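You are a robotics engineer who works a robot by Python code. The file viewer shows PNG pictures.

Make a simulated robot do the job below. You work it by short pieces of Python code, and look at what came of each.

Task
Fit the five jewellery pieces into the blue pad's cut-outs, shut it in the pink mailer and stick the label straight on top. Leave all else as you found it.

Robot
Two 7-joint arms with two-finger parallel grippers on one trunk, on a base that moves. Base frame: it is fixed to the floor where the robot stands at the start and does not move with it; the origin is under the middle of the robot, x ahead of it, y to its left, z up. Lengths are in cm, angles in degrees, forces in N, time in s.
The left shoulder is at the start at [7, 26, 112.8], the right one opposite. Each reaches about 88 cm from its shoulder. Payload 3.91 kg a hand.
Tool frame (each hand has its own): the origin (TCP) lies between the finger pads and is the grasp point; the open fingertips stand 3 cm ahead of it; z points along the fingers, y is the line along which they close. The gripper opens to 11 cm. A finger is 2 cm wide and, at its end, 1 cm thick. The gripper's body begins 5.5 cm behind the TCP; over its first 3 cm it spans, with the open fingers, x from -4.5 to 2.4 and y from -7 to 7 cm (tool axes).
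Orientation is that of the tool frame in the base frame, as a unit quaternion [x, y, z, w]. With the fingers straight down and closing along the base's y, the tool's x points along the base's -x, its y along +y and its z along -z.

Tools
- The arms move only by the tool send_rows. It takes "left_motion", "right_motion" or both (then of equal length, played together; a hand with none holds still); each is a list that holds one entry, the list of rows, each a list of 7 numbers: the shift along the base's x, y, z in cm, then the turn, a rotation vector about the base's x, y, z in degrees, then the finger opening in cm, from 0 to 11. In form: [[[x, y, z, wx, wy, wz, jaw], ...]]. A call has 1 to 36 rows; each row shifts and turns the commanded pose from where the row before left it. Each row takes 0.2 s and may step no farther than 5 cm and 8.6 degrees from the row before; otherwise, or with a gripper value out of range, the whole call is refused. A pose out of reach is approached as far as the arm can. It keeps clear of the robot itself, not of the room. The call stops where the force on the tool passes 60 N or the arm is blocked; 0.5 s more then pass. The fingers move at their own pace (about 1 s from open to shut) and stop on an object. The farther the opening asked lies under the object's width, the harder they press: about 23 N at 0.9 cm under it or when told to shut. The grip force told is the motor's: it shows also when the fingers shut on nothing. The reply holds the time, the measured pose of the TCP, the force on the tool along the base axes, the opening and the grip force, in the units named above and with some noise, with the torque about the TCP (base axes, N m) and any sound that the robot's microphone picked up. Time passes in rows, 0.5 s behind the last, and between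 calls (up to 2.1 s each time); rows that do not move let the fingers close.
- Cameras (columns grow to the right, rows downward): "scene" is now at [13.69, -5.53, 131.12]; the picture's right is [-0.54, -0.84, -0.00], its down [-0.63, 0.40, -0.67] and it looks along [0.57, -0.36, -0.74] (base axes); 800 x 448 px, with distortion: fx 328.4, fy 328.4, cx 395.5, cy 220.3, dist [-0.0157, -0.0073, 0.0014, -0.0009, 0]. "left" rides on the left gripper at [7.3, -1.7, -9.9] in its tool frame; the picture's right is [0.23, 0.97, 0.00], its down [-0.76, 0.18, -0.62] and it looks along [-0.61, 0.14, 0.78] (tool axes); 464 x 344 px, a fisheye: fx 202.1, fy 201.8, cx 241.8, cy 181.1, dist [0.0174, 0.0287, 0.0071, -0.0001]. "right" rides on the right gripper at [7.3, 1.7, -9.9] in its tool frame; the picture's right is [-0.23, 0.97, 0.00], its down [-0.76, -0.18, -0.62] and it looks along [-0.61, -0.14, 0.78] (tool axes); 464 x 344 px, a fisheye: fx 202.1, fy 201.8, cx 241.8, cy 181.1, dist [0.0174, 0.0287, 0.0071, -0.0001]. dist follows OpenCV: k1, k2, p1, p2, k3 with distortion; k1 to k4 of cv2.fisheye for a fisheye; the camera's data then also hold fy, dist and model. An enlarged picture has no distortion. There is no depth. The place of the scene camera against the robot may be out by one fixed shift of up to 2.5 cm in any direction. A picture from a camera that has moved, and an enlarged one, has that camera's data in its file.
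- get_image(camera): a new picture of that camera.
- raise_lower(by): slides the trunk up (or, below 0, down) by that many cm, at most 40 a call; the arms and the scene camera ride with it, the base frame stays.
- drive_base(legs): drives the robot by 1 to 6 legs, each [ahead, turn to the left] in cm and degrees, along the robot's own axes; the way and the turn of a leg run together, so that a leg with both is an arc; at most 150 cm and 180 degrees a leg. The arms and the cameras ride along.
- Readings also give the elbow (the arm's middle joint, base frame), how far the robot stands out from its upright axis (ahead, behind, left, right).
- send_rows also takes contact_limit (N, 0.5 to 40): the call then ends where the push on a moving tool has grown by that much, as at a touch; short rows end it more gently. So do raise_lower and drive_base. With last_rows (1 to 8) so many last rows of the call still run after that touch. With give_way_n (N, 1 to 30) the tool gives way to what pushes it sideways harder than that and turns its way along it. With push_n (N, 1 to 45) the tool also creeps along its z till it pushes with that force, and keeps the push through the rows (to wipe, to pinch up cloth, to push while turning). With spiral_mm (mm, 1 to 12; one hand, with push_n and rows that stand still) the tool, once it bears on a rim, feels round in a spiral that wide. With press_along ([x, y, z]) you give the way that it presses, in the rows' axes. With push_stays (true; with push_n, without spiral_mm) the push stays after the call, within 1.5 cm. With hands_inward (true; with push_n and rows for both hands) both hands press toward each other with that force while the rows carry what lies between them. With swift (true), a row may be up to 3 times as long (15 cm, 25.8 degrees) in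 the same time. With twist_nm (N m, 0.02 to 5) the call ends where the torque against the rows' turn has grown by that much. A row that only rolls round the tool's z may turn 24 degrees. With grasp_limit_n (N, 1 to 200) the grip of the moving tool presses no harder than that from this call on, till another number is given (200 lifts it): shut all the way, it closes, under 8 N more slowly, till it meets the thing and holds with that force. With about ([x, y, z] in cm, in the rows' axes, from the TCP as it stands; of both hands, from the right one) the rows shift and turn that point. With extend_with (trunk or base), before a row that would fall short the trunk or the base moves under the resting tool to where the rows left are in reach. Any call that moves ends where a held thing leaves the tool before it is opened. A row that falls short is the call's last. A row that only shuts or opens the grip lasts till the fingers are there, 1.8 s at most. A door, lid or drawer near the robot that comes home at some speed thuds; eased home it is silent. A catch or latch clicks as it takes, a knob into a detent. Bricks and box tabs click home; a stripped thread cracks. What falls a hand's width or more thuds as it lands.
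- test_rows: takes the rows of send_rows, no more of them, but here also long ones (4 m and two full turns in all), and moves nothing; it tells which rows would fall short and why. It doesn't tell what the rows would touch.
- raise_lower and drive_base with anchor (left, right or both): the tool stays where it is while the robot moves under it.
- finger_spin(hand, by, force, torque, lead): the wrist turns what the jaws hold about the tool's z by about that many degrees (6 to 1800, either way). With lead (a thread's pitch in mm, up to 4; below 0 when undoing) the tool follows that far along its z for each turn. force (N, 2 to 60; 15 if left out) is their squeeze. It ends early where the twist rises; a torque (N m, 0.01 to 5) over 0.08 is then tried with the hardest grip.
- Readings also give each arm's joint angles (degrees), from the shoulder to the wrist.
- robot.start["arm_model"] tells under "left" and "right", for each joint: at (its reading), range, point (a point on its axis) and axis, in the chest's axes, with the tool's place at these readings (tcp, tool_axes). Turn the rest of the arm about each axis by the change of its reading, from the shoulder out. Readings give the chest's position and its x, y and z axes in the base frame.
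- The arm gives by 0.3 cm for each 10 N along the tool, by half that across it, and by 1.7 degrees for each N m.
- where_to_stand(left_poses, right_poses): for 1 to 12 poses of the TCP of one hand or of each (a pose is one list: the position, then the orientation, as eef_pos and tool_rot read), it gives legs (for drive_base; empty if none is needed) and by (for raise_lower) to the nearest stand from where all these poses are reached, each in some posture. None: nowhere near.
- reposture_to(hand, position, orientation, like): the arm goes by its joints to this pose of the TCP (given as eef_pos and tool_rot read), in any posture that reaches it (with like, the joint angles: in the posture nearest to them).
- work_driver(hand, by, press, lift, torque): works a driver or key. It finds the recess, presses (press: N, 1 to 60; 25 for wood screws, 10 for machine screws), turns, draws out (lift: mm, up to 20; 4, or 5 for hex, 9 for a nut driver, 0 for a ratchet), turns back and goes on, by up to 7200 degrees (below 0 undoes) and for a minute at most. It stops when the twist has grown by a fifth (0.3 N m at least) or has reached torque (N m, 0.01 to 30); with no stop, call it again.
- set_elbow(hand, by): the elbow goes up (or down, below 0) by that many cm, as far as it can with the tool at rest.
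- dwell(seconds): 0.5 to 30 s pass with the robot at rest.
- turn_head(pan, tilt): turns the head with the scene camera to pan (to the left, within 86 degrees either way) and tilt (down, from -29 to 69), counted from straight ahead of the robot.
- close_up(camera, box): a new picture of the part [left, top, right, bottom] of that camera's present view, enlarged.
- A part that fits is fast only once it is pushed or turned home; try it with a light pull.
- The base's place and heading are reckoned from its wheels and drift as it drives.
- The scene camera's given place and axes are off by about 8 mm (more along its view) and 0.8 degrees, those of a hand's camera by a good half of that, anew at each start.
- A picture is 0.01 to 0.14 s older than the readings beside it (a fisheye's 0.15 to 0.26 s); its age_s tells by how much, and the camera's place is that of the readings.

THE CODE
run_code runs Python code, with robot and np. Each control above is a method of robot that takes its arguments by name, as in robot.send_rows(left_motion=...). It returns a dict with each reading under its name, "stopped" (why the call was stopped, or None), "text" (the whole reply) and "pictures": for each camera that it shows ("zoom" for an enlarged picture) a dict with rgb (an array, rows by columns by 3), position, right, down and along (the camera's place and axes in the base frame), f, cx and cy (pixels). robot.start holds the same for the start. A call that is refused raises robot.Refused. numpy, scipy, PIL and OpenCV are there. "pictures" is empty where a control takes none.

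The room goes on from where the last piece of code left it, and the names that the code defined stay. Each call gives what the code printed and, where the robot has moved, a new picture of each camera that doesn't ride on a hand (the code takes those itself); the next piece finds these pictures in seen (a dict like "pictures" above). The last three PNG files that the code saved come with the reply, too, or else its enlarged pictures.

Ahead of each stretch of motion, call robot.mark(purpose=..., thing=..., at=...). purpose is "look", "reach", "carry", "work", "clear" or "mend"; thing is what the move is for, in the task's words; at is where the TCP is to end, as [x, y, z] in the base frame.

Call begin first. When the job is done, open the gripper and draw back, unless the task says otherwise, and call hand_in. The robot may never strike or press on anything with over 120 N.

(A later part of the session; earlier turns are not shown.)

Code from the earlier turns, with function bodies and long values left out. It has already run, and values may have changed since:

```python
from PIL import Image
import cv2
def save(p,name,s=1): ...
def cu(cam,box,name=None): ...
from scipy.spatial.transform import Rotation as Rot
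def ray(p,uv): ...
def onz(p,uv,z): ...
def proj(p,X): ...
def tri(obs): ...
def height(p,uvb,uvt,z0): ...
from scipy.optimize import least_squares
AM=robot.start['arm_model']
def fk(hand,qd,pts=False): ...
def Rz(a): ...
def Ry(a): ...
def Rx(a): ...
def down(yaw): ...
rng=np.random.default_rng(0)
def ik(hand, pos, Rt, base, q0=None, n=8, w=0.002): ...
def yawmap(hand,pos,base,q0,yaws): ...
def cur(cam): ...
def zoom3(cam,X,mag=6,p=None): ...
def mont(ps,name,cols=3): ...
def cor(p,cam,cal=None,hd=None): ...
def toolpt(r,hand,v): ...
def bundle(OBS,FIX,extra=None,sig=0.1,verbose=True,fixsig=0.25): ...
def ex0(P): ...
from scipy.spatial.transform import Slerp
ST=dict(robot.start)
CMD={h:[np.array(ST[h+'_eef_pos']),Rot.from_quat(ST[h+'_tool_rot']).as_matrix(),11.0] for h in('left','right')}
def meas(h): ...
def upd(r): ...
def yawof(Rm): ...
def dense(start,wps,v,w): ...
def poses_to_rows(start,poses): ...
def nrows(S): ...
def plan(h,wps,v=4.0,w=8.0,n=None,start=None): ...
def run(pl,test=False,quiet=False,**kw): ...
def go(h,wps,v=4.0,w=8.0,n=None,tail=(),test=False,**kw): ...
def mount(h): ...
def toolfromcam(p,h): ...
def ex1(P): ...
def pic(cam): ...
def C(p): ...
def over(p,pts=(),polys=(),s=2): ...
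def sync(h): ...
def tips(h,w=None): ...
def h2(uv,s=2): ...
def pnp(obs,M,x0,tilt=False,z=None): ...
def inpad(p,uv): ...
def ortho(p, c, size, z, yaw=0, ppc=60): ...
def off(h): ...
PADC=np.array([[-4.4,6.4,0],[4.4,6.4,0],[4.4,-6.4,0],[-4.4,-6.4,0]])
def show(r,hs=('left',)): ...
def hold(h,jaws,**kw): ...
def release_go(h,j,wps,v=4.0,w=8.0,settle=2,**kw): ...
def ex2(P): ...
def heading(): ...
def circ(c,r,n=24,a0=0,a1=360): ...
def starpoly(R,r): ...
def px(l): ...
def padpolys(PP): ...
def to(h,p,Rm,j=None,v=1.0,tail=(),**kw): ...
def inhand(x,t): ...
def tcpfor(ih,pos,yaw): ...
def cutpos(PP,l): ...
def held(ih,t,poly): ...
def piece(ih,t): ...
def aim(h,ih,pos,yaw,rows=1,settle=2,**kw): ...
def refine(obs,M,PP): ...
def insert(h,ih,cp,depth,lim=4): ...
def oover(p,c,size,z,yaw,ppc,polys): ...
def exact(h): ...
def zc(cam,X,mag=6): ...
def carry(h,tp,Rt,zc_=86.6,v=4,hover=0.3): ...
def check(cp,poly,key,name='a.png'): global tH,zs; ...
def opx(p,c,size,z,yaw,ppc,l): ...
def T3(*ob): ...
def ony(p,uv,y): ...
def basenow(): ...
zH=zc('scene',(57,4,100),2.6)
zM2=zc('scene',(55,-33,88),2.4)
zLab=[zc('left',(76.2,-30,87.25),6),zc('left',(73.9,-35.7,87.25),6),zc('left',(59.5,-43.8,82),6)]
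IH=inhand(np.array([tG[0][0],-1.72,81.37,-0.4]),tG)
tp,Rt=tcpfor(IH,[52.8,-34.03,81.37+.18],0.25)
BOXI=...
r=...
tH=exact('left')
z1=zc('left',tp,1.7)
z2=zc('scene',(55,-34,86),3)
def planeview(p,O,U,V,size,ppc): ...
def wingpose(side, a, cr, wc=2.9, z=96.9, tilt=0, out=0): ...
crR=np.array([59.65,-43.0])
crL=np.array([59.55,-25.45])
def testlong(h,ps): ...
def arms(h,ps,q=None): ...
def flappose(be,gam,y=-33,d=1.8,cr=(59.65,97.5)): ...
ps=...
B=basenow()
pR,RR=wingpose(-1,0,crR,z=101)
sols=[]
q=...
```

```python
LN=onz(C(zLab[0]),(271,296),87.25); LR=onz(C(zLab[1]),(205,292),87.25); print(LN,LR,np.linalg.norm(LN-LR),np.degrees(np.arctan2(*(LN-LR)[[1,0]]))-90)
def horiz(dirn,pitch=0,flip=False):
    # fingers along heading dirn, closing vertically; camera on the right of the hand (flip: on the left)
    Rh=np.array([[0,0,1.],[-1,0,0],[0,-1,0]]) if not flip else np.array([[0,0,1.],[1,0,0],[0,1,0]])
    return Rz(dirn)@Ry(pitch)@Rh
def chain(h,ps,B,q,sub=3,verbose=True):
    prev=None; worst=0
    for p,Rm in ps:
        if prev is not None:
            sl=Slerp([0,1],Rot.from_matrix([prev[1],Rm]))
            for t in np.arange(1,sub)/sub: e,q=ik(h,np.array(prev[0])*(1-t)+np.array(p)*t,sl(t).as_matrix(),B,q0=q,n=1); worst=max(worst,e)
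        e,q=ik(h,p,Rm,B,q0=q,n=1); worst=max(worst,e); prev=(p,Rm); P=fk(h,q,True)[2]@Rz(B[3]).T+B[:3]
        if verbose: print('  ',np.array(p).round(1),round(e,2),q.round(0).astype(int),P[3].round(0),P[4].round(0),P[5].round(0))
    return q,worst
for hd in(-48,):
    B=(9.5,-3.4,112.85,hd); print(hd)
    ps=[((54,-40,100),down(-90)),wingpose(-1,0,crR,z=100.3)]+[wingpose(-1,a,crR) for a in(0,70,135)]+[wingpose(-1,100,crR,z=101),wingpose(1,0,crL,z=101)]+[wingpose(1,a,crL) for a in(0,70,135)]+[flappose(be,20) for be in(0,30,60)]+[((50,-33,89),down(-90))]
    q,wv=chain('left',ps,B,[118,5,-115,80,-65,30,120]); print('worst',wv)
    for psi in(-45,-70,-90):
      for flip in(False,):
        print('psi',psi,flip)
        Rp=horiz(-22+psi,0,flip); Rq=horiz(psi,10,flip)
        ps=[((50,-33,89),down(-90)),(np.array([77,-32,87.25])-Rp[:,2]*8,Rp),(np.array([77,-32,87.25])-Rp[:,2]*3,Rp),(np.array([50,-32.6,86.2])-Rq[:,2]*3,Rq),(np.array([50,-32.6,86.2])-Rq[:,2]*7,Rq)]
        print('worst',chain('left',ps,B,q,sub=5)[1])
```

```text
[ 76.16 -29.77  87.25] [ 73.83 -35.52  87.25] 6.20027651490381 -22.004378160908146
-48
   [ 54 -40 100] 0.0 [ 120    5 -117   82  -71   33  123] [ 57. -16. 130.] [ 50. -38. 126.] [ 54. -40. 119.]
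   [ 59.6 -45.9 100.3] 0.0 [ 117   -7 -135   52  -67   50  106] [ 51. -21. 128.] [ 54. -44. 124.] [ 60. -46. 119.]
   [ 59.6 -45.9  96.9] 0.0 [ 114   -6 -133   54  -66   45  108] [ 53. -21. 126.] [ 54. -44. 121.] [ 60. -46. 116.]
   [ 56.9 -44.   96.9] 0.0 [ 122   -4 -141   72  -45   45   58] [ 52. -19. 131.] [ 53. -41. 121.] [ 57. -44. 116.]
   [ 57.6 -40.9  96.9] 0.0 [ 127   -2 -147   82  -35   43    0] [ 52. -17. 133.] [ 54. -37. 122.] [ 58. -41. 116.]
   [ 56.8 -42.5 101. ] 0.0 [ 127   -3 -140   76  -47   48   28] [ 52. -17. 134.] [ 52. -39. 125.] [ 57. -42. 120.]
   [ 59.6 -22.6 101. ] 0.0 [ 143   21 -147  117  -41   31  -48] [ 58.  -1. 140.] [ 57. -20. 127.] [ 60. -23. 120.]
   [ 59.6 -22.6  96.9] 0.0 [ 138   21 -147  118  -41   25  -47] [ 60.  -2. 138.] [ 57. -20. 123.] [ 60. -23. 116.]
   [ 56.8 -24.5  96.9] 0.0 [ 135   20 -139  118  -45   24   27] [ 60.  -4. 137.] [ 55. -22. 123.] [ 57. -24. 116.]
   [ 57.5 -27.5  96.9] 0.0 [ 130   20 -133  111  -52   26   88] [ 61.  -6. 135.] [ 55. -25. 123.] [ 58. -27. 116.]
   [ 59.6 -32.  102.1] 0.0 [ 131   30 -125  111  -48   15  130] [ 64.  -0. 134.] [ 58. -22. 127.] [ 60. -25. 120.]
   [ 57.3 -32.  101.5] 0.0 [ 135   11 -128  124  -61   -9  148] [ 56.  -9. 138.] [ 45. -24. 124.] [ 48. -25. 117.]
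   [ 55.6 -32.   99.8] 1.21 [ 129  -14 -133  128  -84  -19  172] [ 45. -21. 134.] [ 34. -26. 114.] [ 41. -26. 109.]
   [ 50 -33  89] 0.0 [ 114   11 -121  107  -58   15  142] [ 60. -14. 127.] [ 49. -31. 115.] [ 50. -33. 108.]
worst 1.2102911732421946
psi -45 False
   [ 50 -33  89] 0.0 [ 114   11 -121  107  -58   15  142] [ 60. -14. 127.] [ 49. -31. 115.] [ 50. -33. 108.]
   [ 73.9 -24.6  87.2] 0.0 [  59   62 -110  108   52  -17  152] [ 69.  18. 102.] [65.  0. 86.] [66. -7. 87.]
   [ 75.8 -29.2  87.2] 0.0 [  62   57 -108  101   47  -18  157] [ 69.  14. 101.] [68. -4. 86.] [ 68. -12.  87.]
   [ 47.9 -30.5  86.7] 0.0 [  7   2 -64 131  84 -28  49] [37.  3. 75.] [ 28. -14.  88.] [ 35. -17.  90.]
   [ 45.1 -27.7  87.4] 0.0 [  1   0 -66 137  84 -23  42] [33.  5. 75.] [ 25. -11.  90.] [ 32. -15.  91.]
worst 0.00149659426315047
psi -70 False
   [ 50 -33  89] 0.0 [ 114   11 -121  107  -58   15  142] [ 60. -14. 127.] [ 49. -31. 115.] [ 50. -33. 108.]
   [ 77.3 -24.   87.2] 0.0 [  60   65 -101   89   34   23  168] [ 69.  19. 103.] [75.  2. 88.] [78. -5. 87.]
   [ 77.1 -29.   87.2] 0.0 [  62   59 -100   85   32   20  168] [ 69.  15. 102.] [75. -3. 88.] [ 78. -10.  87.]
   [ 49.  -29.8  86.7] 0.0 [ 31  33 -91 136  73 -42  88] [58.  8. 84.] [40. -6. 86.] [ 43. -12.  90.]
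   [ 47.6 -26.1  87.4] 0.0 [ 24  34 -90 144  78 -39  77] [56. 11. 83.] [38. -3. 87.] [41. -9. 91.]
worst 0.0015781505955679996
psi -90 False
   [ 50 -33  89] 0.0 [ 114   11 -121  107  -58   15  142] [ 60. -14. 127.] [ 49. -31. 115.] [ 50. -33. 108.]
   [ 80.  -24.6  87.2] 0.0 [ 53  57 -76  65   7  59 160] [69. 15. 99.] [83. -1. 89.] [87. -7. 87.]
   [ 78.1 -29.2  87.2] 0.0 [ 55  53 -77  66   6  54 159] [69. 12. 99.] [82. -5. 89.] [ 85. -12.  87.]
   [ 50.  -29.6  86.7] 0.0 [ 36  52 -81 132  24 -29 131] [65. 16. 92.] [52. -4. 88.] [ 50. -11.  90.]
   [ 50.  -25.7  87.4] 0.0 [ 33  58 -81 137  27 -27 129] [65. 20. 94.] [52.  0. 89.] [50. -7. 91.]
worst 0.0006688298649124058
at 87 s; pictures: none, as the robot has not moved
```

```python
robot.mark(purpose='clear',thing='blue pad',at=[52.5,-41,100])
p0,Rm,j=CMD['left']
run({'left':[(p0,Rm,9.35)]},quiet=True)
wps=[(p0+[-.15,0,3],None,9.35,1),((52.75,-33.7,90),None,9.35,2),((52.5,-40,99),down(-90),3)]
if 'every' in go('left',wps,test=True):
    r=go('left',wps,v=3)
    robot.mark(purpose='reach',thing='right side flap of the pink mailer',at=[59.65,-45.9,96.9])
    r=upd(robot.drive_base(legs=[[0,-15]],anchor='left')); sync('left');sync('right'); show(r); print(basenow())
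z2=zc('scene',(55,-34,88),2.4); Image.fromarray(over(z2,tips('left'),[BOXI])).save('b.png'); save(pic('left'),'a.png',2)
```

```text
7 rows: every row is in reach
left t 89.4 pos [ 52.45 -39.88  99.01] cmd [ 52.5 -40.   99. ] yaw -89.7 z [-0.006, 0.002, -1.0] F [-0.5, -0.1, -0.1] T [0.01, -0.01, -0.03] jaw 3.89 0.4 q [117, -18, -118, 58, -72, 41, 110]
left t 92.8 pos [ 52.36 -40.07  98.88] cmd [ 52.36 -40.07  98.88] yaw -90.0 z [-0.004, -0.0, -1.0] F [-0.6, 0.3, 0.6] T [-0.02, -0.03, -0.03] jaw 3.0 0.2 q [116, 6, -111, 84, -75, 28, 124]
(9.62, -3.42, 112.65, np.float64(-48.352661102156866))
at 93 s; pictures: scene, b.png, a.png
```

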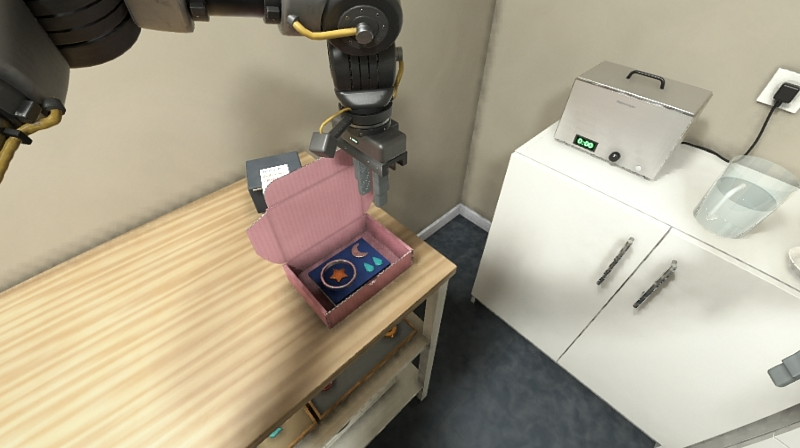

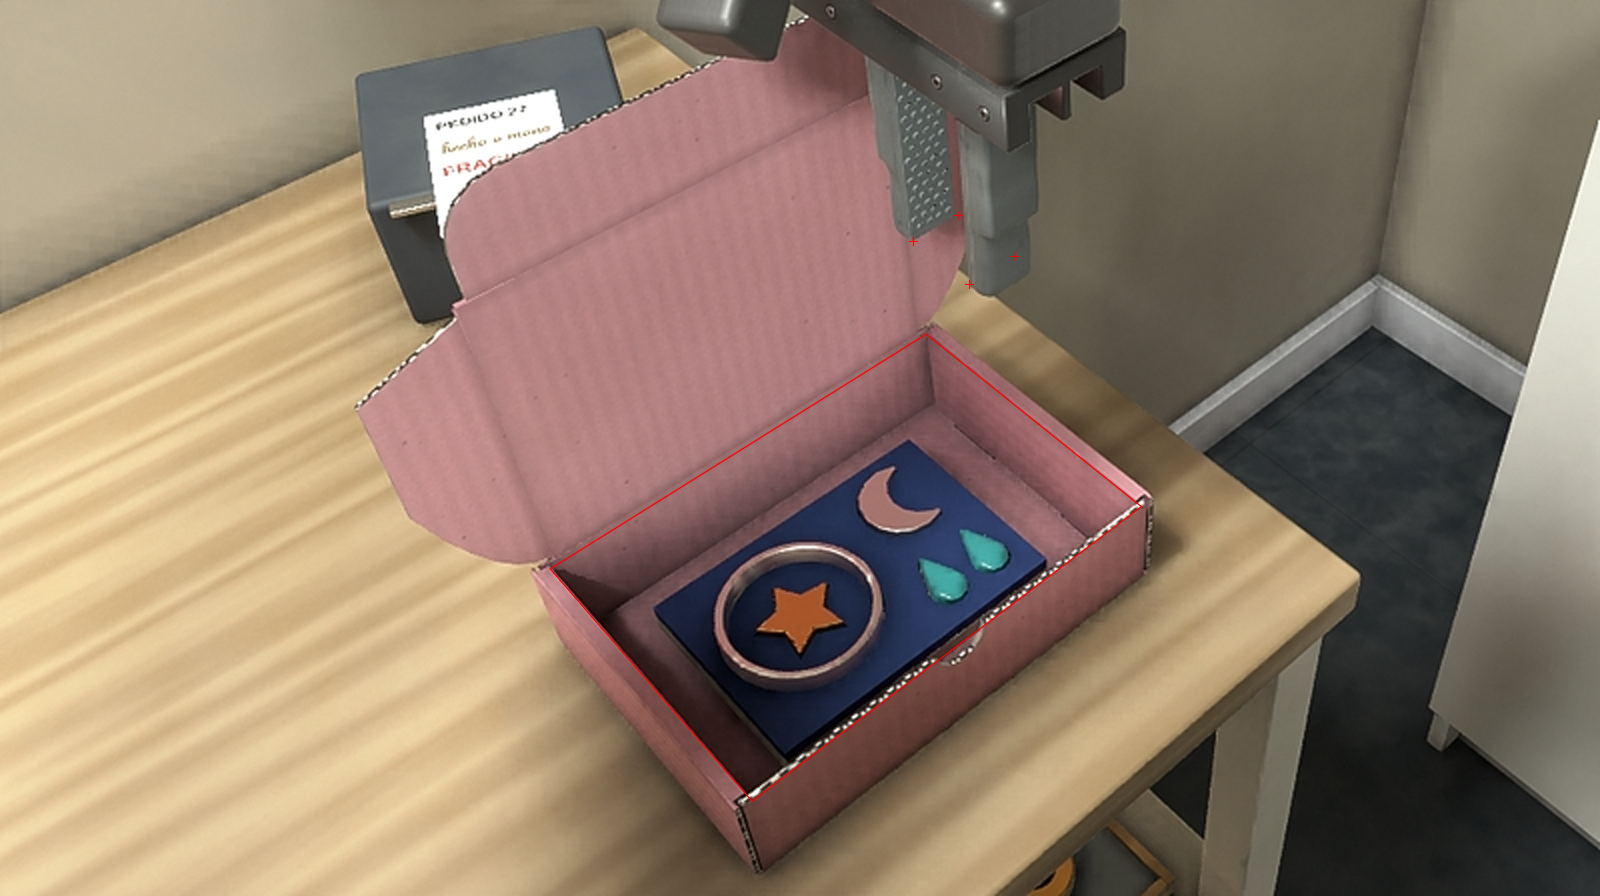

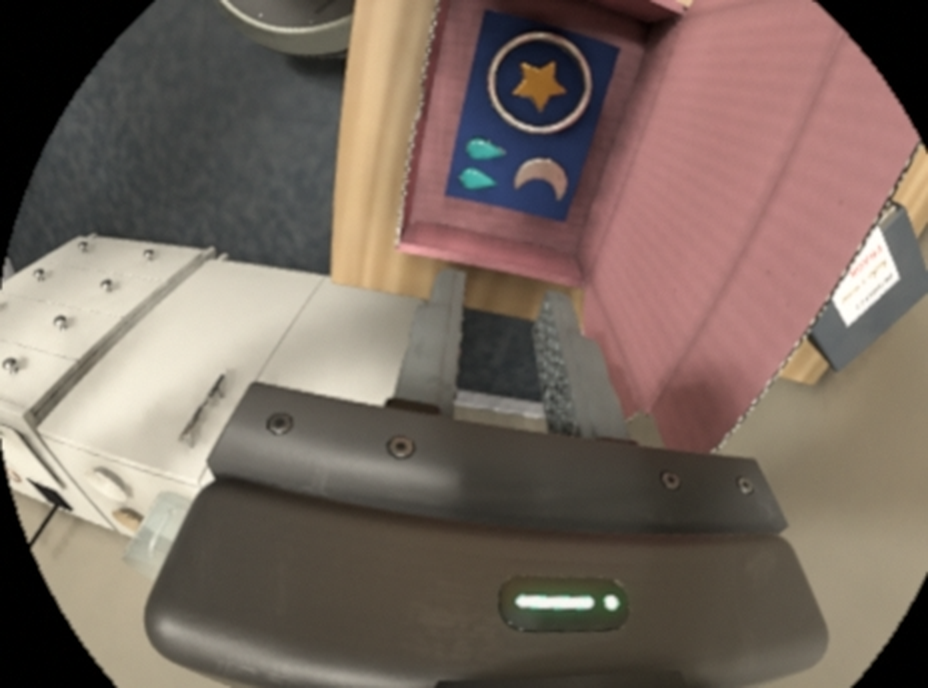

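```python
BX=dict(x=59.37,y=-34.0,z=84.78,yaw=0.25,phi=91.5,aL=2,aR=2,aF=1)
WP=[(0,.15),(1.1,.7),(2.1,1.9),(3.0,3.5),(3.85,5.7),(3.85,10.95),(0,12.25)]
def lidmodel(b):
    ph=np.radians(b['phi']); s=np.array([-np.cos(ph),0,np.sin(ph)]); n=np.array([-np.sin(ph),0,-np.cos(ph)]); Y=np.array([0,1.,0]); o={}
    o['lid']=np.array([Y*8.78,Y*8.78+s*12.75,-Y*8.78+s*12.75,-Y*8.78])
    for k,sd in(('aL',1),('aR',-1)):
        a_=np.radians(b[k]); w=sd*Y*np.cos(a_)+n*np.sin(a_); o[k]=np.array([sd*Y*8.78+w*ww+s*ss for ww,ss in WP])
    a_=np.radians(b['aF']); u=s*np.cos(a_)+n*np.sin(a_)
    o['aF']=np.array([s*12.75+Y*y+u*d for y,d in[(8.35,0),(8.35,2.4),(7.85,3.6),(6.65,4.1),(-6.65,4.1),(-7.85,3.6),(-8.35,2.4),(-8.35,0)]])
    o['rim']=np.array([[-13.08,9.03,0],[-.08,9.03,0],[-.08,-9.03,0],[-13.08,-9.03,0]])
    return {k:v@Rz(b['yaw']).T+[b['x'],b['y'],b['z']] for k,v in o.items()}
def look(X=(55,-34,90),m=2.3,mh=1.5,Xh=None):
    global zS,zH
    zS=zc('scene',X,m); Image.fromarray(over(zS,tips('left'),list(lidmodel(BX).values()))).save('b.png')
    t,Rt=exact('left'); zH=zc('left',t+Rt@[1.5,0,4] if Xh is None else Xh,mh); Image.fromarray(over(zH,tips('left'),list(lidmodel(BX).values()))).save('a.png')
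crR=lidmodel(BX)['aR'][-1][:2]; crL=lidmodel(BX)['aL'][-1][:2]; print(crR,crL)
p1,R1=wingpose(-1,0,crR,z=100.2)
ps=[((55,-45.8,100.4),R1),(p1,R1)]+[wingpose(-1,a,crR,z=97.0) for a in range(0,136,27)]+[wingpose(-1,100,crR,z=101),wingpose(1,0,crL,z=101)]+[wingpose(1,a,crL) for a in range(0,136,45)]
if 'every' in testlong('left',ps):
    r=go('left',[((54.5,-45.9,100.5),R1,2.4,2.5),(p1,R1,2.4)],v=3,tail=[2.4]*2)
    look()
```

```text
[ 59.73 -42.78] [ 59.65 -25.22]
every row is in reach
left t 94.4 pos [ 59.88 -45.52 100.29] cmd [ 59.73 -45.68 100.2 ] yaw -90.0 z [0.0, -0.002, -1.0] F [1.0, 0.0, -0.7] T [0.0, 0.02, 0.01] jaw 2.39 0.0 q [117, -5, -132, 54, -70, 47, 105]
at 94 s; pictures: scene, b.png, a.png
```

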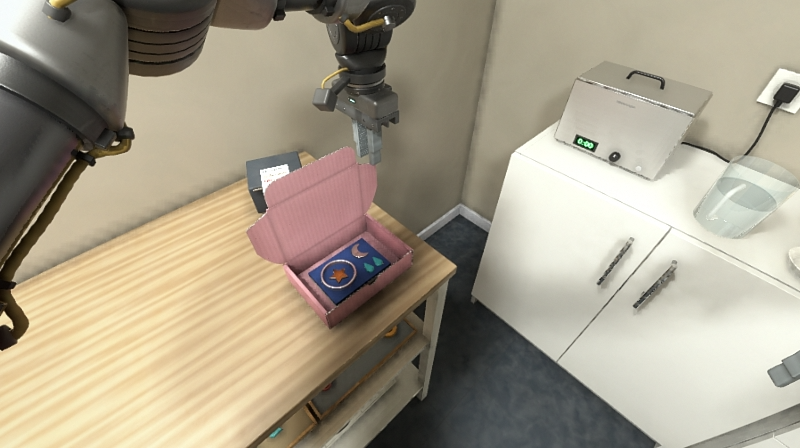

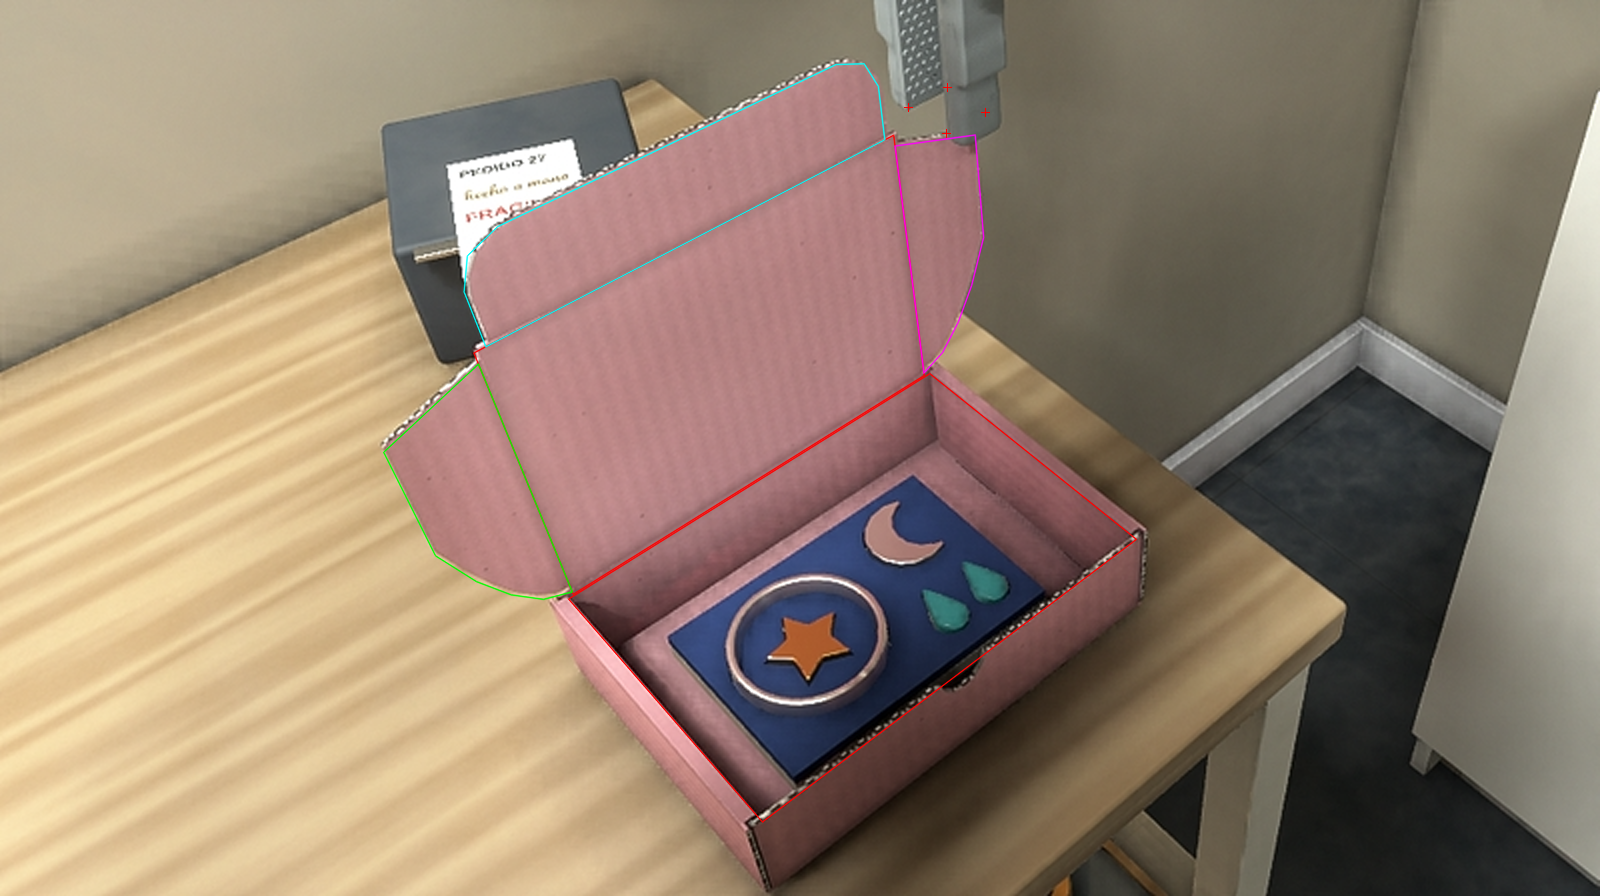

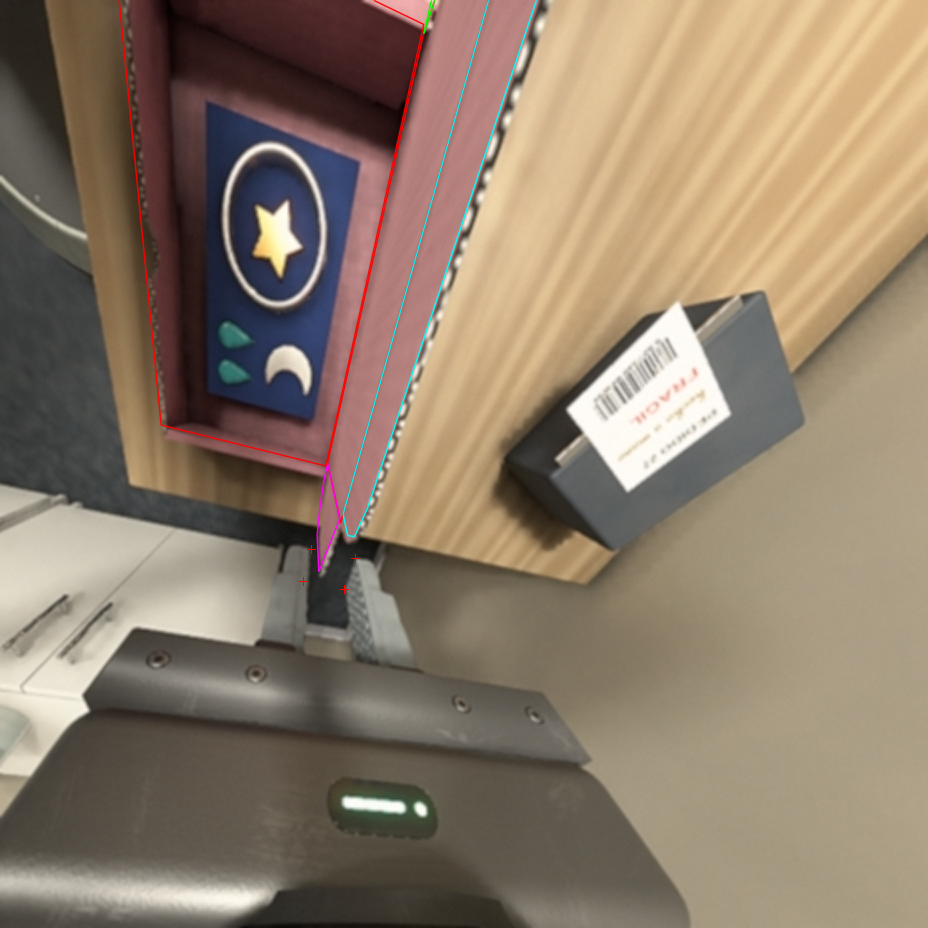

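```python
crR=np.array([59.8,-42.8]); crL=np.array([59.72,-25.24])
sync('left'); p1,R1=wingpose(-1,0,crR,z=97.1)
r=go('left',[(p1,R1,2.0)],v=1.5,tail=[0.45],grasp_limit_n=4)
robot.mark(purpose='work',thing='right side flap of the pink mailer',at=[float(v) for v in wingpose(-1,130,crR,z=97.1)[0]])
def foldrows(side,cr,a0,a1,j=0.45,z=97.1,**k):
    n=int(np.ceil(abs(a1-a0)/8.2)); return [(*wingpose(side,a,cr,z=z,**k),j) for a in np.linspace(a0,a1,n+1)[1:]]
r=run({'left':foldrows(-1,crR,0,65)},contact_limit=8)
BX['aR']=62; look()
```

```text
left t 97.4 pos [ 59.61 -45.78  96.92] cmd [ 59.8 -45.7  97.1] yaw -90.0 z [-0.001, 0.0, -1.0] F [0.1, -0.8, 0.2] T [0.0, 0.0, -0.01] jaw 0.52 0.0 q [113, -4, -130, 54, -69, 42, 107]
left t 100.1 pos [ 57.12 -44.23  97.09] cmd [ 57.17 -44.03  97.1 ] yaw -155.1 z [0.004, 0.003, -1.0] F [0.2, 1.3, 1.4] T [0.1, 0.02, 0.07] jaw 0.5 3.8 q [118, -1, -130, 68, -62, 40, 53]
at 100 s; pictures: scene, b.png, a.png
```

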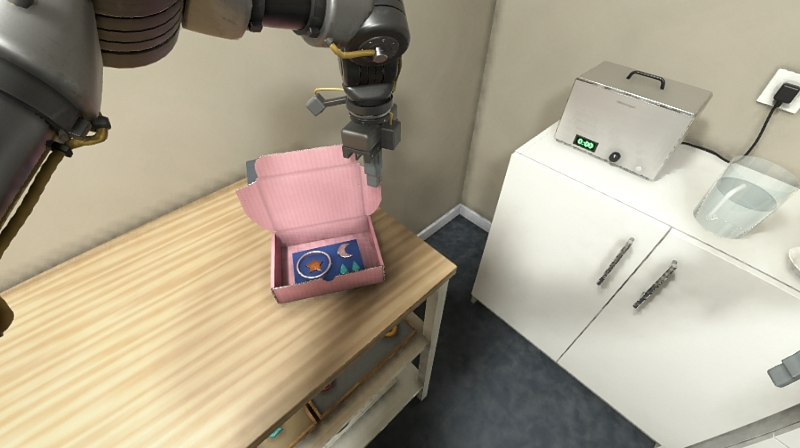

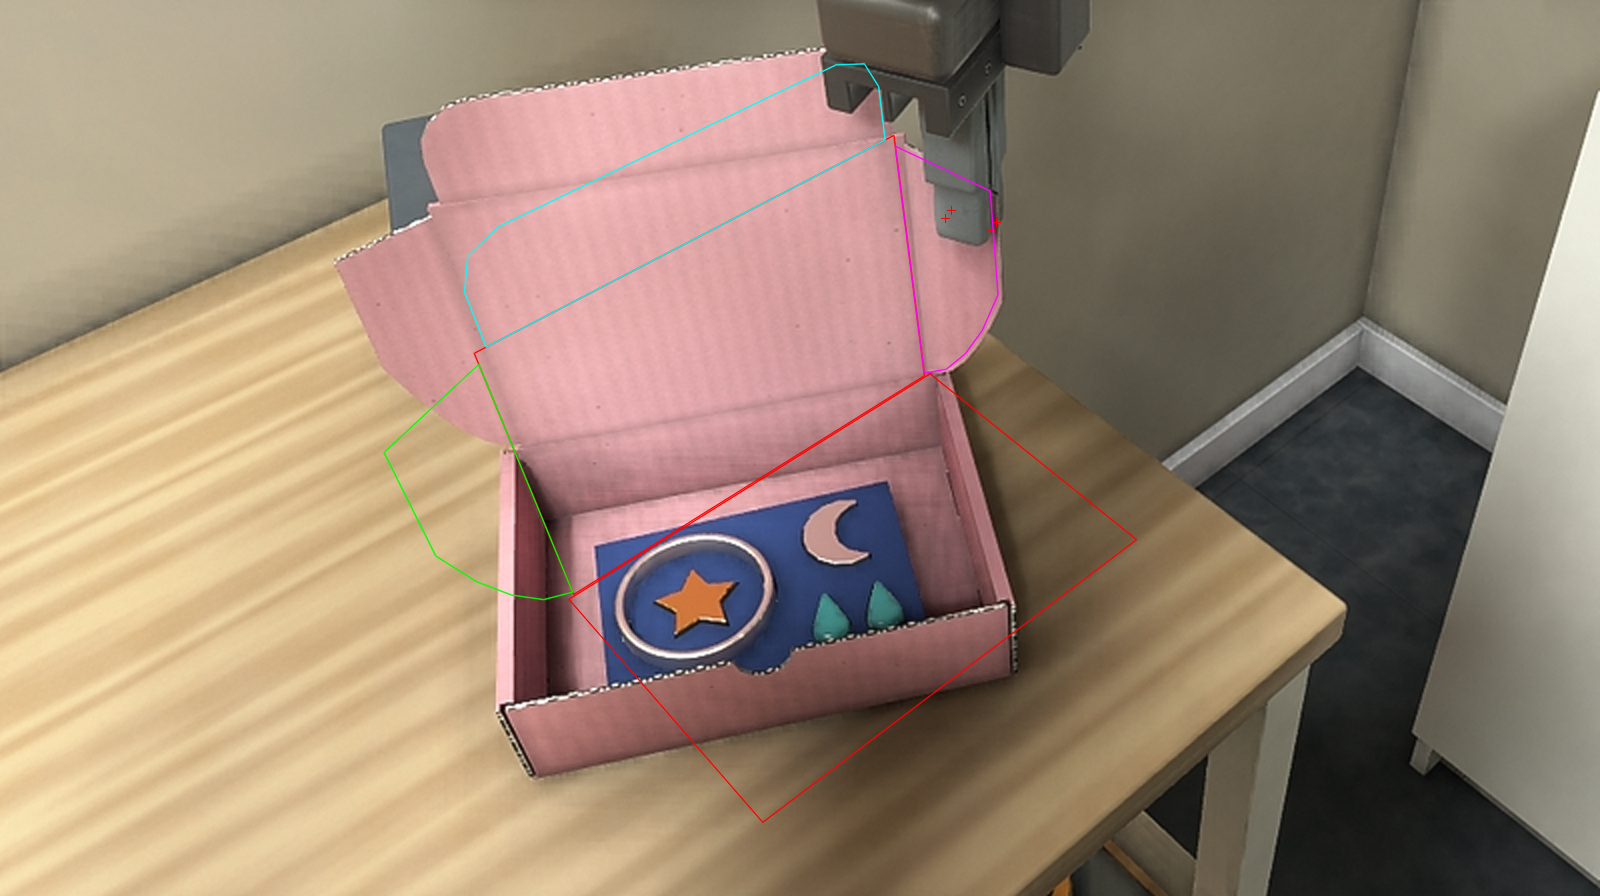

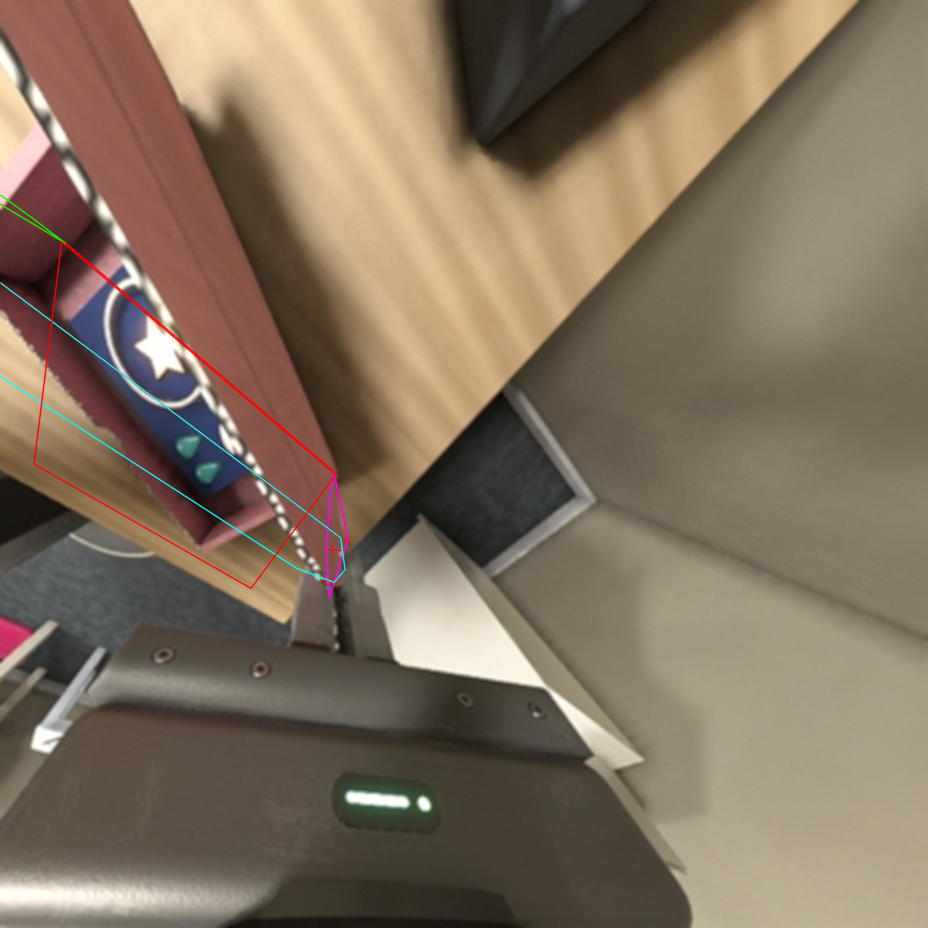

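```python
def fitbox(obs,free,b=None):
    b=dict(b or BX); rs=[(C(p)['position'],ray(C(p),h2(uv)),k,i) for p,uv,k,i in obs]
    def f(x):
        m=lidmodel({**b,**dict(zip(free,x))}); return np.concatenate([np.cross(m[k][i]-o,d) for o,d,k,i in rs])
    r=least_squares(f,[b[k] for k in free]); b.update({k:round(float(v),2) for k,v in zip(free,r.x)}); print(b,np.linalg.norm(r.fun.reshape(-1,3),axis=1).round(2)); return b
BX.update(yaw=-29,aR=25)
BX=fitbox([(zS,(429,207),'lid',1),(zS,(904,134),'lid',2),(zS,(515,703),'rim',0),(zS,(514,449),'rim',1),(zS,(938,375),'rim',2),(zS,(1001,603),'rim',3),(zS,(334,263),'aL',5),(zS,(384,369),'aL',4),(zS,(1001,298),'aR',4)],['x','y','yaw','phi','aL'])
def wp2(side,a,b,wc=2.9,z=97.1,out=0,lead=0):
    cr=lidmodel(b)['aL' if side>0 else 'aR'][-1][:2]
    Rw=Rz(b['yaw']+side*a); tip=np.r_[cr,z-3]+Rw@np.array([out,side*wc,0]); Rt=Rz(side*lead)@Rw@down(-90 if side<0 else -270)
    return tip-Rt[:,2]*3,Rt
def blend(b0,b1,t): return {k:b0[k]*(1-t)+b1[k]*t for k in b0}
BT=dict(BX,x=59.8,y=-33.5,yaw=-8,phi=90)
def fp2(be,b,gam=0,y=0,d=1.8,yaw0=-90):
    m=lidmodel(b)['lid']; cr=(m[1]+m[2])/2; Rb_=Rz(b['yaw'])
    u=Rb_@np.array([-np.sin(np.radians(be)),0,np.cos(np.radians(be))]); Rt=Rb_@Ry(-be)@Rx(-gam)@down(yaw0)
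    return cr+Rb_[:,1]*y+u*d-Rt[:,2]*3,Rt
for hd,zt_ in((-22,112.7),(-27,112.7),(-24,119)):
    B=(9.6,-3.4,zt_,hd); print('heading',hd,zt_)
    psL=[wp2(1,0,BX,z=100.3)]+[wp2(1,a,blend(BX,BT,a/135)) for a in(0,70,135)]
    psR=[wp2(-1,0,BX,z=100.3)]+[wp2(-1,a,blend(BX,BT,a/135)) for a in(0,70,135)]+[fp2(be,BT) for be in(0,45,90,110)]
    print('L',chain('left',psL,B,[120,5,-130,70,-60,40,-70])[1]); print('R',chain('right',psR,B,[120,0,135,65,60,45,-50])[1])
```

```text
{'x': 63.49, 'y': -35.26, 'z': 84.78, 'yaw': -28.77, 'phi': 90.43, 'aL': 0.54, 'aR': 25, 'aF': 1} [0.08 0.11 0.1  0.08 0.13 0.19 0.07 0.09 0.53]
heading -22 112.7
   [ 69.2 -25.1 100.3] 0.0 [ 122  -14 -146   59  -43   58 -104] [ 51.  -4. 130.] [ 63. -23. 123.] [ 69. -25. 119.]
   [ 69.2 -25.1  97.1] 0.0 [ 120  -14 -145   60  -42   54 -103] [ 52.  -4. 128.] [ 63. -23. 121.] [ 69. -25. 116.]
   [ 62.  -24.2  97.1] 0.0 [ 117   -6 -119   74  -66   35  -25] [ 55.  -1. 128.] [ 58. -23. 122.] [ 62. -24. 116.]
   [ 58.7 -26.6  97.1] 0.0 [ 111   -8 -105   71  -80   26   47] [ 55.  -3. 125.] [ 55. -26. 123.] [ 59. -27. 116.]
L 0.001115741573270661
   [ 57.9 -45.5 100.3] 0.0 [127 -22 141  81  61  39 -46] [ 39. -30. 132.] [ 53. -47. 125.] [ 58. -46. 119.]
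   [ 57.9 -45.5  97.1] 0.0 [124 -23 141  82  58  36 -49] [ 40. -30. 131.] [ 54. -47. 122.] [ 58. -46. 116.]
   [ 56.  -42.8  97.1] 1.36 [128 -23 147  88  53  36   7] [ 39. -29. 133.] [ 52. -45. 123.] [ 56. -44. 116.]
   [ 56.8 -39.9  97.1] 3.11 [127 -23 147  83  58  38  68] [ 39. -29. 132.] [ 54. -45. 123.] [ 58. -43. 116.]
   [ 59.8 -33.5 102.3] 4.35 [123 -23 147  57  80  49 -34] [ 40. -29. 130.] [ 60. -41. 127.] [ 64. -36. 122.]
   [ 56.4 -33.  100.9] 9.53 [ 136  -23  147  132   66  -31 -116] [ 36. -28. 136.] [ 36. -44. 119.] [ 39. -41. 113.]
   [ 55.  -32.8  97.5] 12.34 [ 116  -23  147  121   84  -74 -136] [ 42. -30. 126.] [ 40. -45. 108.] [ 42. -40. 102.]
   [ 55.3 -32.9  95.9] 14.98 [  93  -23  147   98   44 -115 -101] [ 44. -31. 112.] [ 45. -44.  92.] [ 45. -43.  85.]
R 14.975486546780392
heading -27 112.7
   [ 69.2 -25.1 100.3] 0.0 [ 124   -6 -142   67  -48   51 -105] [ 54.  -3. 131.] [ 63. -24. 124.] [ 69. -25. 119.]
   [ 69.2 -25.1  97.1] 0.0 [ 121   -6 -142   68  -47   47 -104] [ 55.  -4. 130.] [ 64. -24. 121.] [ 69. -25. 116.]
   [ 62.  -24.2  97.1] 0.0 [ 118    1 -118   82  -67   31  -21] [ 57.  -1. 129.] [ 58. -23. 123.] [ 62. -24. 116.]
   [ 58.7 -26.6  97.1] 0.0 [ 112   -1 -105   79  -79   24   53] [ 58.  -2. 126.] [ 56. -26. 123.] [ 59. -27. 116.]
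L 0.0007252200482556844
   [ 57.9 -45.5 100.3] 0.17 [126 -23 147  73  60  43 -42] [ 37. -32. 131.] [ 53. -47. 125.] [ 58. -46. 119.]
   [ 57.9 -45.5  97.1] 0.64 [123 -23 147  73  58  41 -44] [ 38. -32. 130.] [ 54. -48. 122.] [ 58. -46. 116.]
   [ 56.  -42.8  97.1] 3.03 [124 -23 147  74  62  41  16] [ 38. -32. 130.] [ 53. -48. 122.] [ 58. -46. 116.]
   [ 56.8 -39.9  97.1] 4.44 [121 -23 147  66  68  44  82] [ 38. -32. 129.] [ 56. -47. 122.] [ 60. -44. 117.]
   [ 59.8 -33.5 102.3] 4.75 [118 -23 147  43  84  49 -27] [ 39. -33. 127.] [ 60. -43. 126.] [ 63. -38. 121.]
   [ 56.4 -33.  100.9] 20.56 [107 -23 104   2  84  11   2] [ 40. -35. 123.] [ 63. -34. 129.] [ 66. -33. 122.]
   [ 55.  -32.8  97.5] 26.09 [ 40 -23  85   2 -80  -1 -12] [ 30. -30.  85.] [ 47. -26.  69.] [ 53. -28.  73.]
   [ 55.3 -32.9  95.9] 18.63 [ 41 -22  96   2 -84 -17 -10] [ 30. -30.  85.] [ 48. -27.  70.] [ 53. -30.  74.]
R 31.876814827574858
heading -24 119
   [ 69.2 -25.1 100.3] 0.0 [ 117  -10 -143   63  -45   47 -104] [ 54.  -4. 133.] [ 64. -24. 125.] [ 69. -25. 119.]
   [ 69.2 -25.1  97.1] 0.0 [ 114  -10 -143   63  -44   44 -103] [ 55.  -4. 131.] [ 64. -24. 122.] [ 69. -25. 116.]
   [ 62.  -24.2  97.1] 0.0 [ 110   -3 -119   78  -65   26  -23] [ 57.  -1. 131.] [ 59. -23. 123.] [ 62. -24. 116.]
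   [ 58.7 -26.6  97.1] 0.0 [ 104   -5 -105   75  -78   18   51] [ 57.  -3. 127.] [ 56. -26. 123.] [ 59. -27. 116.]
L 0.0007453412260720906
   [ 57.9 -45.5 100.3] 0.01 [122 -23 147  81  51  35 -51] [ 39. -31. 136.] [ 54. -46. 126.] [ 58. -46. 119.]
   [ 57.9 -45.5  97.1] 0.19 [119 -23 147  81  49  33 -51] [ 40. -31. 134.] [ 54. -47. 123.] [ 58. -46. 116.]
   [ 56.  -42.8  97.1] 2.58 [120 -23 147  83  52  32   8] [ 40. -31. 134.] [ 53. -47. 123.] [ 57. -46. 116.]
   [ 56.8 -39.9  97.1] 4.31 [118 -23 147  78  57  35  69] [ 41. -31. 133.] [ 55. -46. 123.] [ 59. -44. 116.]
   [ 59.8 -33.5 102.3] 5.57 [113 -23 147  46  80  49 -29] [ 42. -32. 131.] [ 63. -41. 127.] [ 66. -36. 122.]
   [ 56.4 -33.  100.9] 10.23 [ 124  -23  147  131   74  -41 -126] [ 39. -30. 137.] [ 35. -45. 119.] [ 37. -41. 112.]
   [ 55.  -32.8  97.5] 12.6 [  99  -23  147  105   84  -85 -138] [ 43. -32. 122.] [ 43. -46. 103.] [ 43. -40.  98.]
   [ 55.3 -32.9  95.9] 13.21 [  79  -23  147   77   61 -115 -126] [ 42. -32. 110.] [ 47. -42.  89.] [ 46. -38.  83.]
R 13.529598227970034
at 100 s; pictures: none, as the robot has not moved
```

```python
for hd,zt_ in((-22,112.7),(-26,112.7)):
    B=(9.6,-3.4,zt_,hd); print('heading',hd,zt_)
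    psR=[((42,-52,104),down(-119)),wp2(-1,0,BX,z=100.3)]+[wp2(-1,a,blend(BX,BT,a/135)) for a in(0,70,135)]
    q,wv=chain('right',psR,B,[120,5,-130,70,-60,40,-70]);print('R',wv)
    for y0 in(-90,90):
      for gam in(0,-35):
        print('flap',y0,gam); print(chain('right',[psR[-1]]+[fp2(be,BT,gam=gam,yaw0=y0) for be in(0,45,90,115)],B,q)[1])
```

```text
heading -22 112.7
   [ 42 -52 104] 0.0 [ 143   35 -140  111  -62   33 -108] [ 18. -57. 137.] [ 39. -49. 129.] [ 42. -52. 123.]
   [ 57.9 -45.5 100.3] 0.0 [ 126   13 -137   82  -57   40 -108] [ 33. -48. 133.] [ 55. -42. 125.] [ 58. -46. 119.]
   [ 57.9 -45.5  97.1] 0.0 [ 123   14 -137   83  -55   36 -106] [ 34. -49. 131.] [ 55. -42. 122.] [ 58. -46. 116.]
   [ 56.  -42.8  97.1] 0.0 [ 120   17 -124   89  -66   29  -45] [ 33. -51. 130.] [ 53. -40. 123.] [ 56. -43. 116.]
   [ 56.8 -39.9  97.1] 0.0 [ 116   16 -115   87  -74   26   10] [ 35. -50. 128.] [ 54. -38. 123.] [ 57. -40. 116.]
R 0.0006974486510772374
flap -90 0
   [ 56.8 -39.9  97.1] 0.0 [ 116   16 -115   87  -74   26   10] [ 35. -50. 128.] [ 54. -38. 123.] [ 57. -40. 116.]
   [ 59.8 -33.5 102.3] 0.0 [ 130    0 -136   83  -48   45 -111] [ 35. -40. 136.] [ 55. -31. 127.] [ 60. -34. 121.]
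   [ 56.4 -33.  100.9] 0.0 [ 135   10 -133  126  -43  -26  -86] [ 31. -45. 138.] [ 41. -31. 122.] [ 43. -31. 114.]
   [ 55.  -32.8  97.5] 0.0 [ 101   17 -129  133  -39 -105 -106] [ 37. -52. 118.] [ 38. -33. 105.] [ 36. -30.  98.]
   [ 55.5 -32.9  95.5] 6.74 [ 104    1 -147  118  -32 -115  -90] [ 41. -43. 119.] [ 43. -31. 100.] [ 42. -31.  92.]
6.744500460622476
flap -90 -35
   [ 56.8 -39.9  97.1] 0.0 [ 116   16 -115   87  -74   26   10] [ 35. -50. 128.] [ 54. -38. 123.] [ 57. -40. 116.]
   [ 59.6 -35.2 101.8] 0.0 [ 119   24 -125   85  -33   48 -112] [ 31. -54. 128.] [ 53. -46. 123.] [ 58. -46. 117.]
   [ 56.6 -34.8 100.5] 0.0 [ 117   42 -124  120  -15   -6 -134] [ 23. -62. 125.] [ 40. -48. 116.] [ 44. -44. 112.]
   [ 55.3 -34.6  97.5] 8.36 [ 112   37 -147  119   37  -21 -172] [ 26. -61. 122.] [ 38. -50. 105.] [ 43. -44. 104.]
   [ 55.7 -34.7  95.7] 13.92 [  80   26 -147   67   84    6 -172] [ 32. -56. 104.] [ 45. -57.  85.] [ 51. -52.  88.]
13.924921393535012
flap 90 0
   [ 56.8 -39.9  97.1] 0.0 [ 116   16 -115   87  -74   26   10] [ 35. -50. 128.] [ 54. -38. 123.] [ 57. -40. 116.]
   [ 59.8 -33.5 102.3] 0.0 [ 117    6 -108   74  -83   29   52] [ 38. -44. 129.] [ 57. -31. 128.] [ 60. -33. 121.]
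   [ 56.4 -33.  100.9] 0.0 [ 115   20 -103  126  -74  -28   91] [ 33. -52. 128.] [ 41. -31. 122.] [ 43. -31. 114.]
   [ 55.  -32.8  97.5] 0.0 [ 101   17 -129  133  -39 -105   74] [ 37. -52. 118.] [ 38. -33. 105.] [ 36. -30.  98.]
   [ 55.5 -32.9  95.5] 6.74 [ 104    1 -147  118  -32 -115   90] [ 41. -43. 119.] [ 43. -31. 100.] [ 42. -31.  92.]
6.7439826325787395
flap 90 -35
   [ 56.8 -39.9  97.1] 0.0 [ 116   16 -115   87  -74   26   10] [ 35. -50. 128.] [ 54. -38. 123.] [ 57. -40. 116.]
   [ 59.6 -35.2 101.8] 0.0 [104  26 -93  79 -69  38  49] [ 33. -56. 121.] [ 54. -46. 124.] [ 58. -46. 117.]
   [ 56.6 -34.8 100.5] 0.0 [ 92  47 -85 119 -42  -8  41] [ 23. -64. 114.] [ 40. -49. 116.] [ 44. -44. 112.]
   [ 55.3 -34.6  97.5] 0.0 [ 57  52 -82 125  14 -19 -28] [ 16. -64.  99.] [ 33. -49.  96.] [ 38. -43.  98.]
   [ 55.7 -34.7  95.7] 0.0 [ 45  46 -81 112  34   6 -53] [ 16. -61.  93.] [ 34. -47.  87.] [ 40. -43.  89.]
0.0007766355013868958
heading -26 112.7
   [ 42 -52 104] 0.0 [ 140   30 -138  107  -60   35 -109] [ 18. -55. 137.] [ 39. -49. 129.] [ 42. -52. 123.]
   [ 57.9 -45.5 100.3] 0.0 [ 125    7 -138   76  -56   43 -109] [ 33. -46. 132.] [ 54. -42. 125.] [ 58. -46. 119.]
   [ 57.9 -45.5  97.1] 0.0 [ 122    7 -137   77  -54   39 -108] [ 33. -47. 131.] [ 55. -42. 122.] [ 58. -46. 116.]
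   [ 56.  -42.8  97.1] 0.0 [ 118   12 -123   83  -67   31  -49] [ 33. -49. 129.] [ 53. -40. 123.] [ 56. -43. 116.]
   [ 56.8 -39.9  97.1] 0.0 [ 114   10 -113   80  -75   26    6] [ 34. -49. 127.] [ 54. -37. 123.] [ 57. -40. 116.]
R 0.0006134590993855276
flap -90 0
   [ 56.8 -39.9  97.1] 0.0 [ 114   10 -113   80  -75   26    6] [ 34. -49. 127.] [ 54. -37. 123.] [ 57. -40. 116.]
   [ 59.8 -33.5 102.3] 0.0 [ 130   -5 -137   78  -46   48 -112] [ 34. -38. 135.] [ 55. -31. 126.] [ 60. -34. 121.]
   [ 56.4 -33.  100.9] 0.0 [ 134    6 -132  123  -39  -24  -89] [ 29. -44. 138.] [ 40. -31. 122.] [ 43. -31. 114.]
   [ 55.  -32.8  97.5] 0.0 [ 100   13 -124  130  -47 -102 -101] [ 35. -52. 117.] [ 38. -32. 105.] [ 36. -30.  98.]
   [ 55.5 -32.9  95.5] 5.51 [ 103   -4 -147  114  -33 -115  -88] [ 40. -42. 119.] [ 42. -30.  99.] [ 41. -30.  91.]
5.510313502169012
flap -90 -35
   [ 56.8 -39.9  97.1] 0.0 [ 114   10 -113   80  -75   26    6] [ 34. -49. 127.] [ 54. -37. 123.] [ 57. -40. 116.]
   [ 59.6 -35.2 101.8] 0.0 [ 118   18 -125   80  -31   51 -112] [ 31. -53. 128.] [ 52. -46. 123.] [ 58. -46. 117.]
   [ 56.6 -34.8 100.5] 0.0 [ 116   36 -124  116  -13   -4 -134] [ 22. -61. 125.] [ 39. -48. 116.] [ 44. -44. 112.]
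   [ 55.3 -34.6  97.5] 7.35 [ 109   31 -147  115   42  -19 -172] [ 26. -60. 121.] [ 37. -50. 104.] [ 43. -44. 103.]
   [ 55.7 -34.7  95.7] 12.67 [  79   20 -147   63   84    5 -172] [ 31. -55. 103.] [ 45. -56.  84.] [ 50. -52.  87.]
12.674036476283193
flap 90 0
   [ 56.8 -39.9  97.1] 0.0 [ 114   10 -113   80  -75   26    6] [ 34. -49. 127.] [ 54. -37. 123.] [ 57. -40. 116.]
   [ 59.8 -33.5 102.3] 0.0 [ 116   -1 -108   67  -84   31   47] [ 37. -42. 128.] [ 57. -30. 128.] [ 60. -33. 121.]
   [ 56.4 -33.  100.9] 0.0 [ 114   17 -102  121  -71  -28   86] [ 32. -52. 127.] [ 41. -31. 122.] [ 43. -31. 114.]
   [ 55.  -32.8  97.5] 0.0 [ 100   13 -124  130  -47 -102   79] [ 35. -52. 117.] [ 38. -32. 105.] [ 36. -30.  98.]
   [ 55.5 -32.9  95.5] 5.51 [ 103   -4 -147  114  -33 -115   92] [ 40. -42. 119.] [ 42. -30.  99.] [ 41. -30.  91.]
5.509538622480932
flap 90 -35
   [ 56.8 -39.9  97.1] 0.0 [ 114   10 -113   80  -75   26    6] [ 34. -49. 127.] [ 54. -37. 123.] [ 57. -40. 116.]
   [ 59.6 -35.2 101.8] 0.0 [103  19 -91  71 -73  38  44] [ 33. -54. 121.] [ 55. -46. 124.] [ 58. -46. 117.]
   [ 56.6 -34.8 100.5] 0.0 [ 89  41 -81 115 -44  -7  38] [ 22. -63. 113.] [ 40. -48. 116.] [ 44. -44. 112.]
   [ 55.3 -34.6  97.5] 0.0 [ 56  47 -77 121   8 -17 -28] [ 15. -63.  97.] [ 33. -48.  96.] [ 38. -43.  98.]
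   [ 55.7 -34.7  95.7] 0.0 [ 44  41 -77 109  27   7 -52] [ 14. -60.  91.] [ 33. -46.  87.] [ 40. -43.  89.]
0.0006799433102776656
at 100 s; pictures: none, as the robot has not moved
```

```python
pL,RL=wp2(1,0,BX,z=100.4)
robot.mark(purpose='mend',thing='side flaps of the pink mailer',at=[float(v) for v in pL])
p0,Rm,j=CMD['left']
pa,Ra=wingpose(-1,50,crR,z=97.3)
ps=[(p0,Rm,2.6),(*wingpose(-1,57.5,crR,z=97.1),2.6),(pa,Ra,2.6)]
ps+=plan('left',[((pa[0],pa[1],101.6),Ra,2.6,0.9),((53.8,-40.8,101.6),down(-190),2.6)],start=[pa,Ra,2.6],v=2.5)
if 'every' in run({'left':ps},test=True):
    r=run({'left':ps})
    r=upd(robot.drive_base(legs=[[0,22.3]])); sync('left');sync('right'); show(r,('left','right')); print(basenow())
BX['aR']=2; look((60,-33,90))
```

```text
13 rows: every row is in reach
left t 103.8 pos [ 53.71 -40.87 101.51] cmd [ 53.8 -40.8 101.6] yaw 170.0 z [0.004, 0.002, -1.0] F [-0.7, 0.0, -0.8] T [0.0, 0.06, 0.02] jaw 2.55 0.0 q [126, 2, -127, 82, -60, 40, 27]
left t 105.8 pos [ 64.96 -20.85 101.42] cmd [ 64.96 -20.85 101.42] yaw -167.1 z [0.001, 0.001, -1.0] F [-0.2, -0.3, 0.4] T [0.02, 0.0, -0.03] jaw 2.55 0.1 q [126, 2, -127, 82, -60, 40, 27]
right t 105.8 pos [ 18.06 -63.78  93.49] cmd [ 18.06 -63.78  93.49] yaw -25.3 z [-0.004, 0.004, -1.0] F [0.1, 0.2, 1.0] T [0.01, 0.0, 0.05] jaw 10.99 0.1 q [-11, 118, 0, 127, -64, 14, 133]
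(9.58, -3.56, 112.66, np.float64(-25.499063160863766))
at 106 s; pictures: scene, b.png, a.png
```

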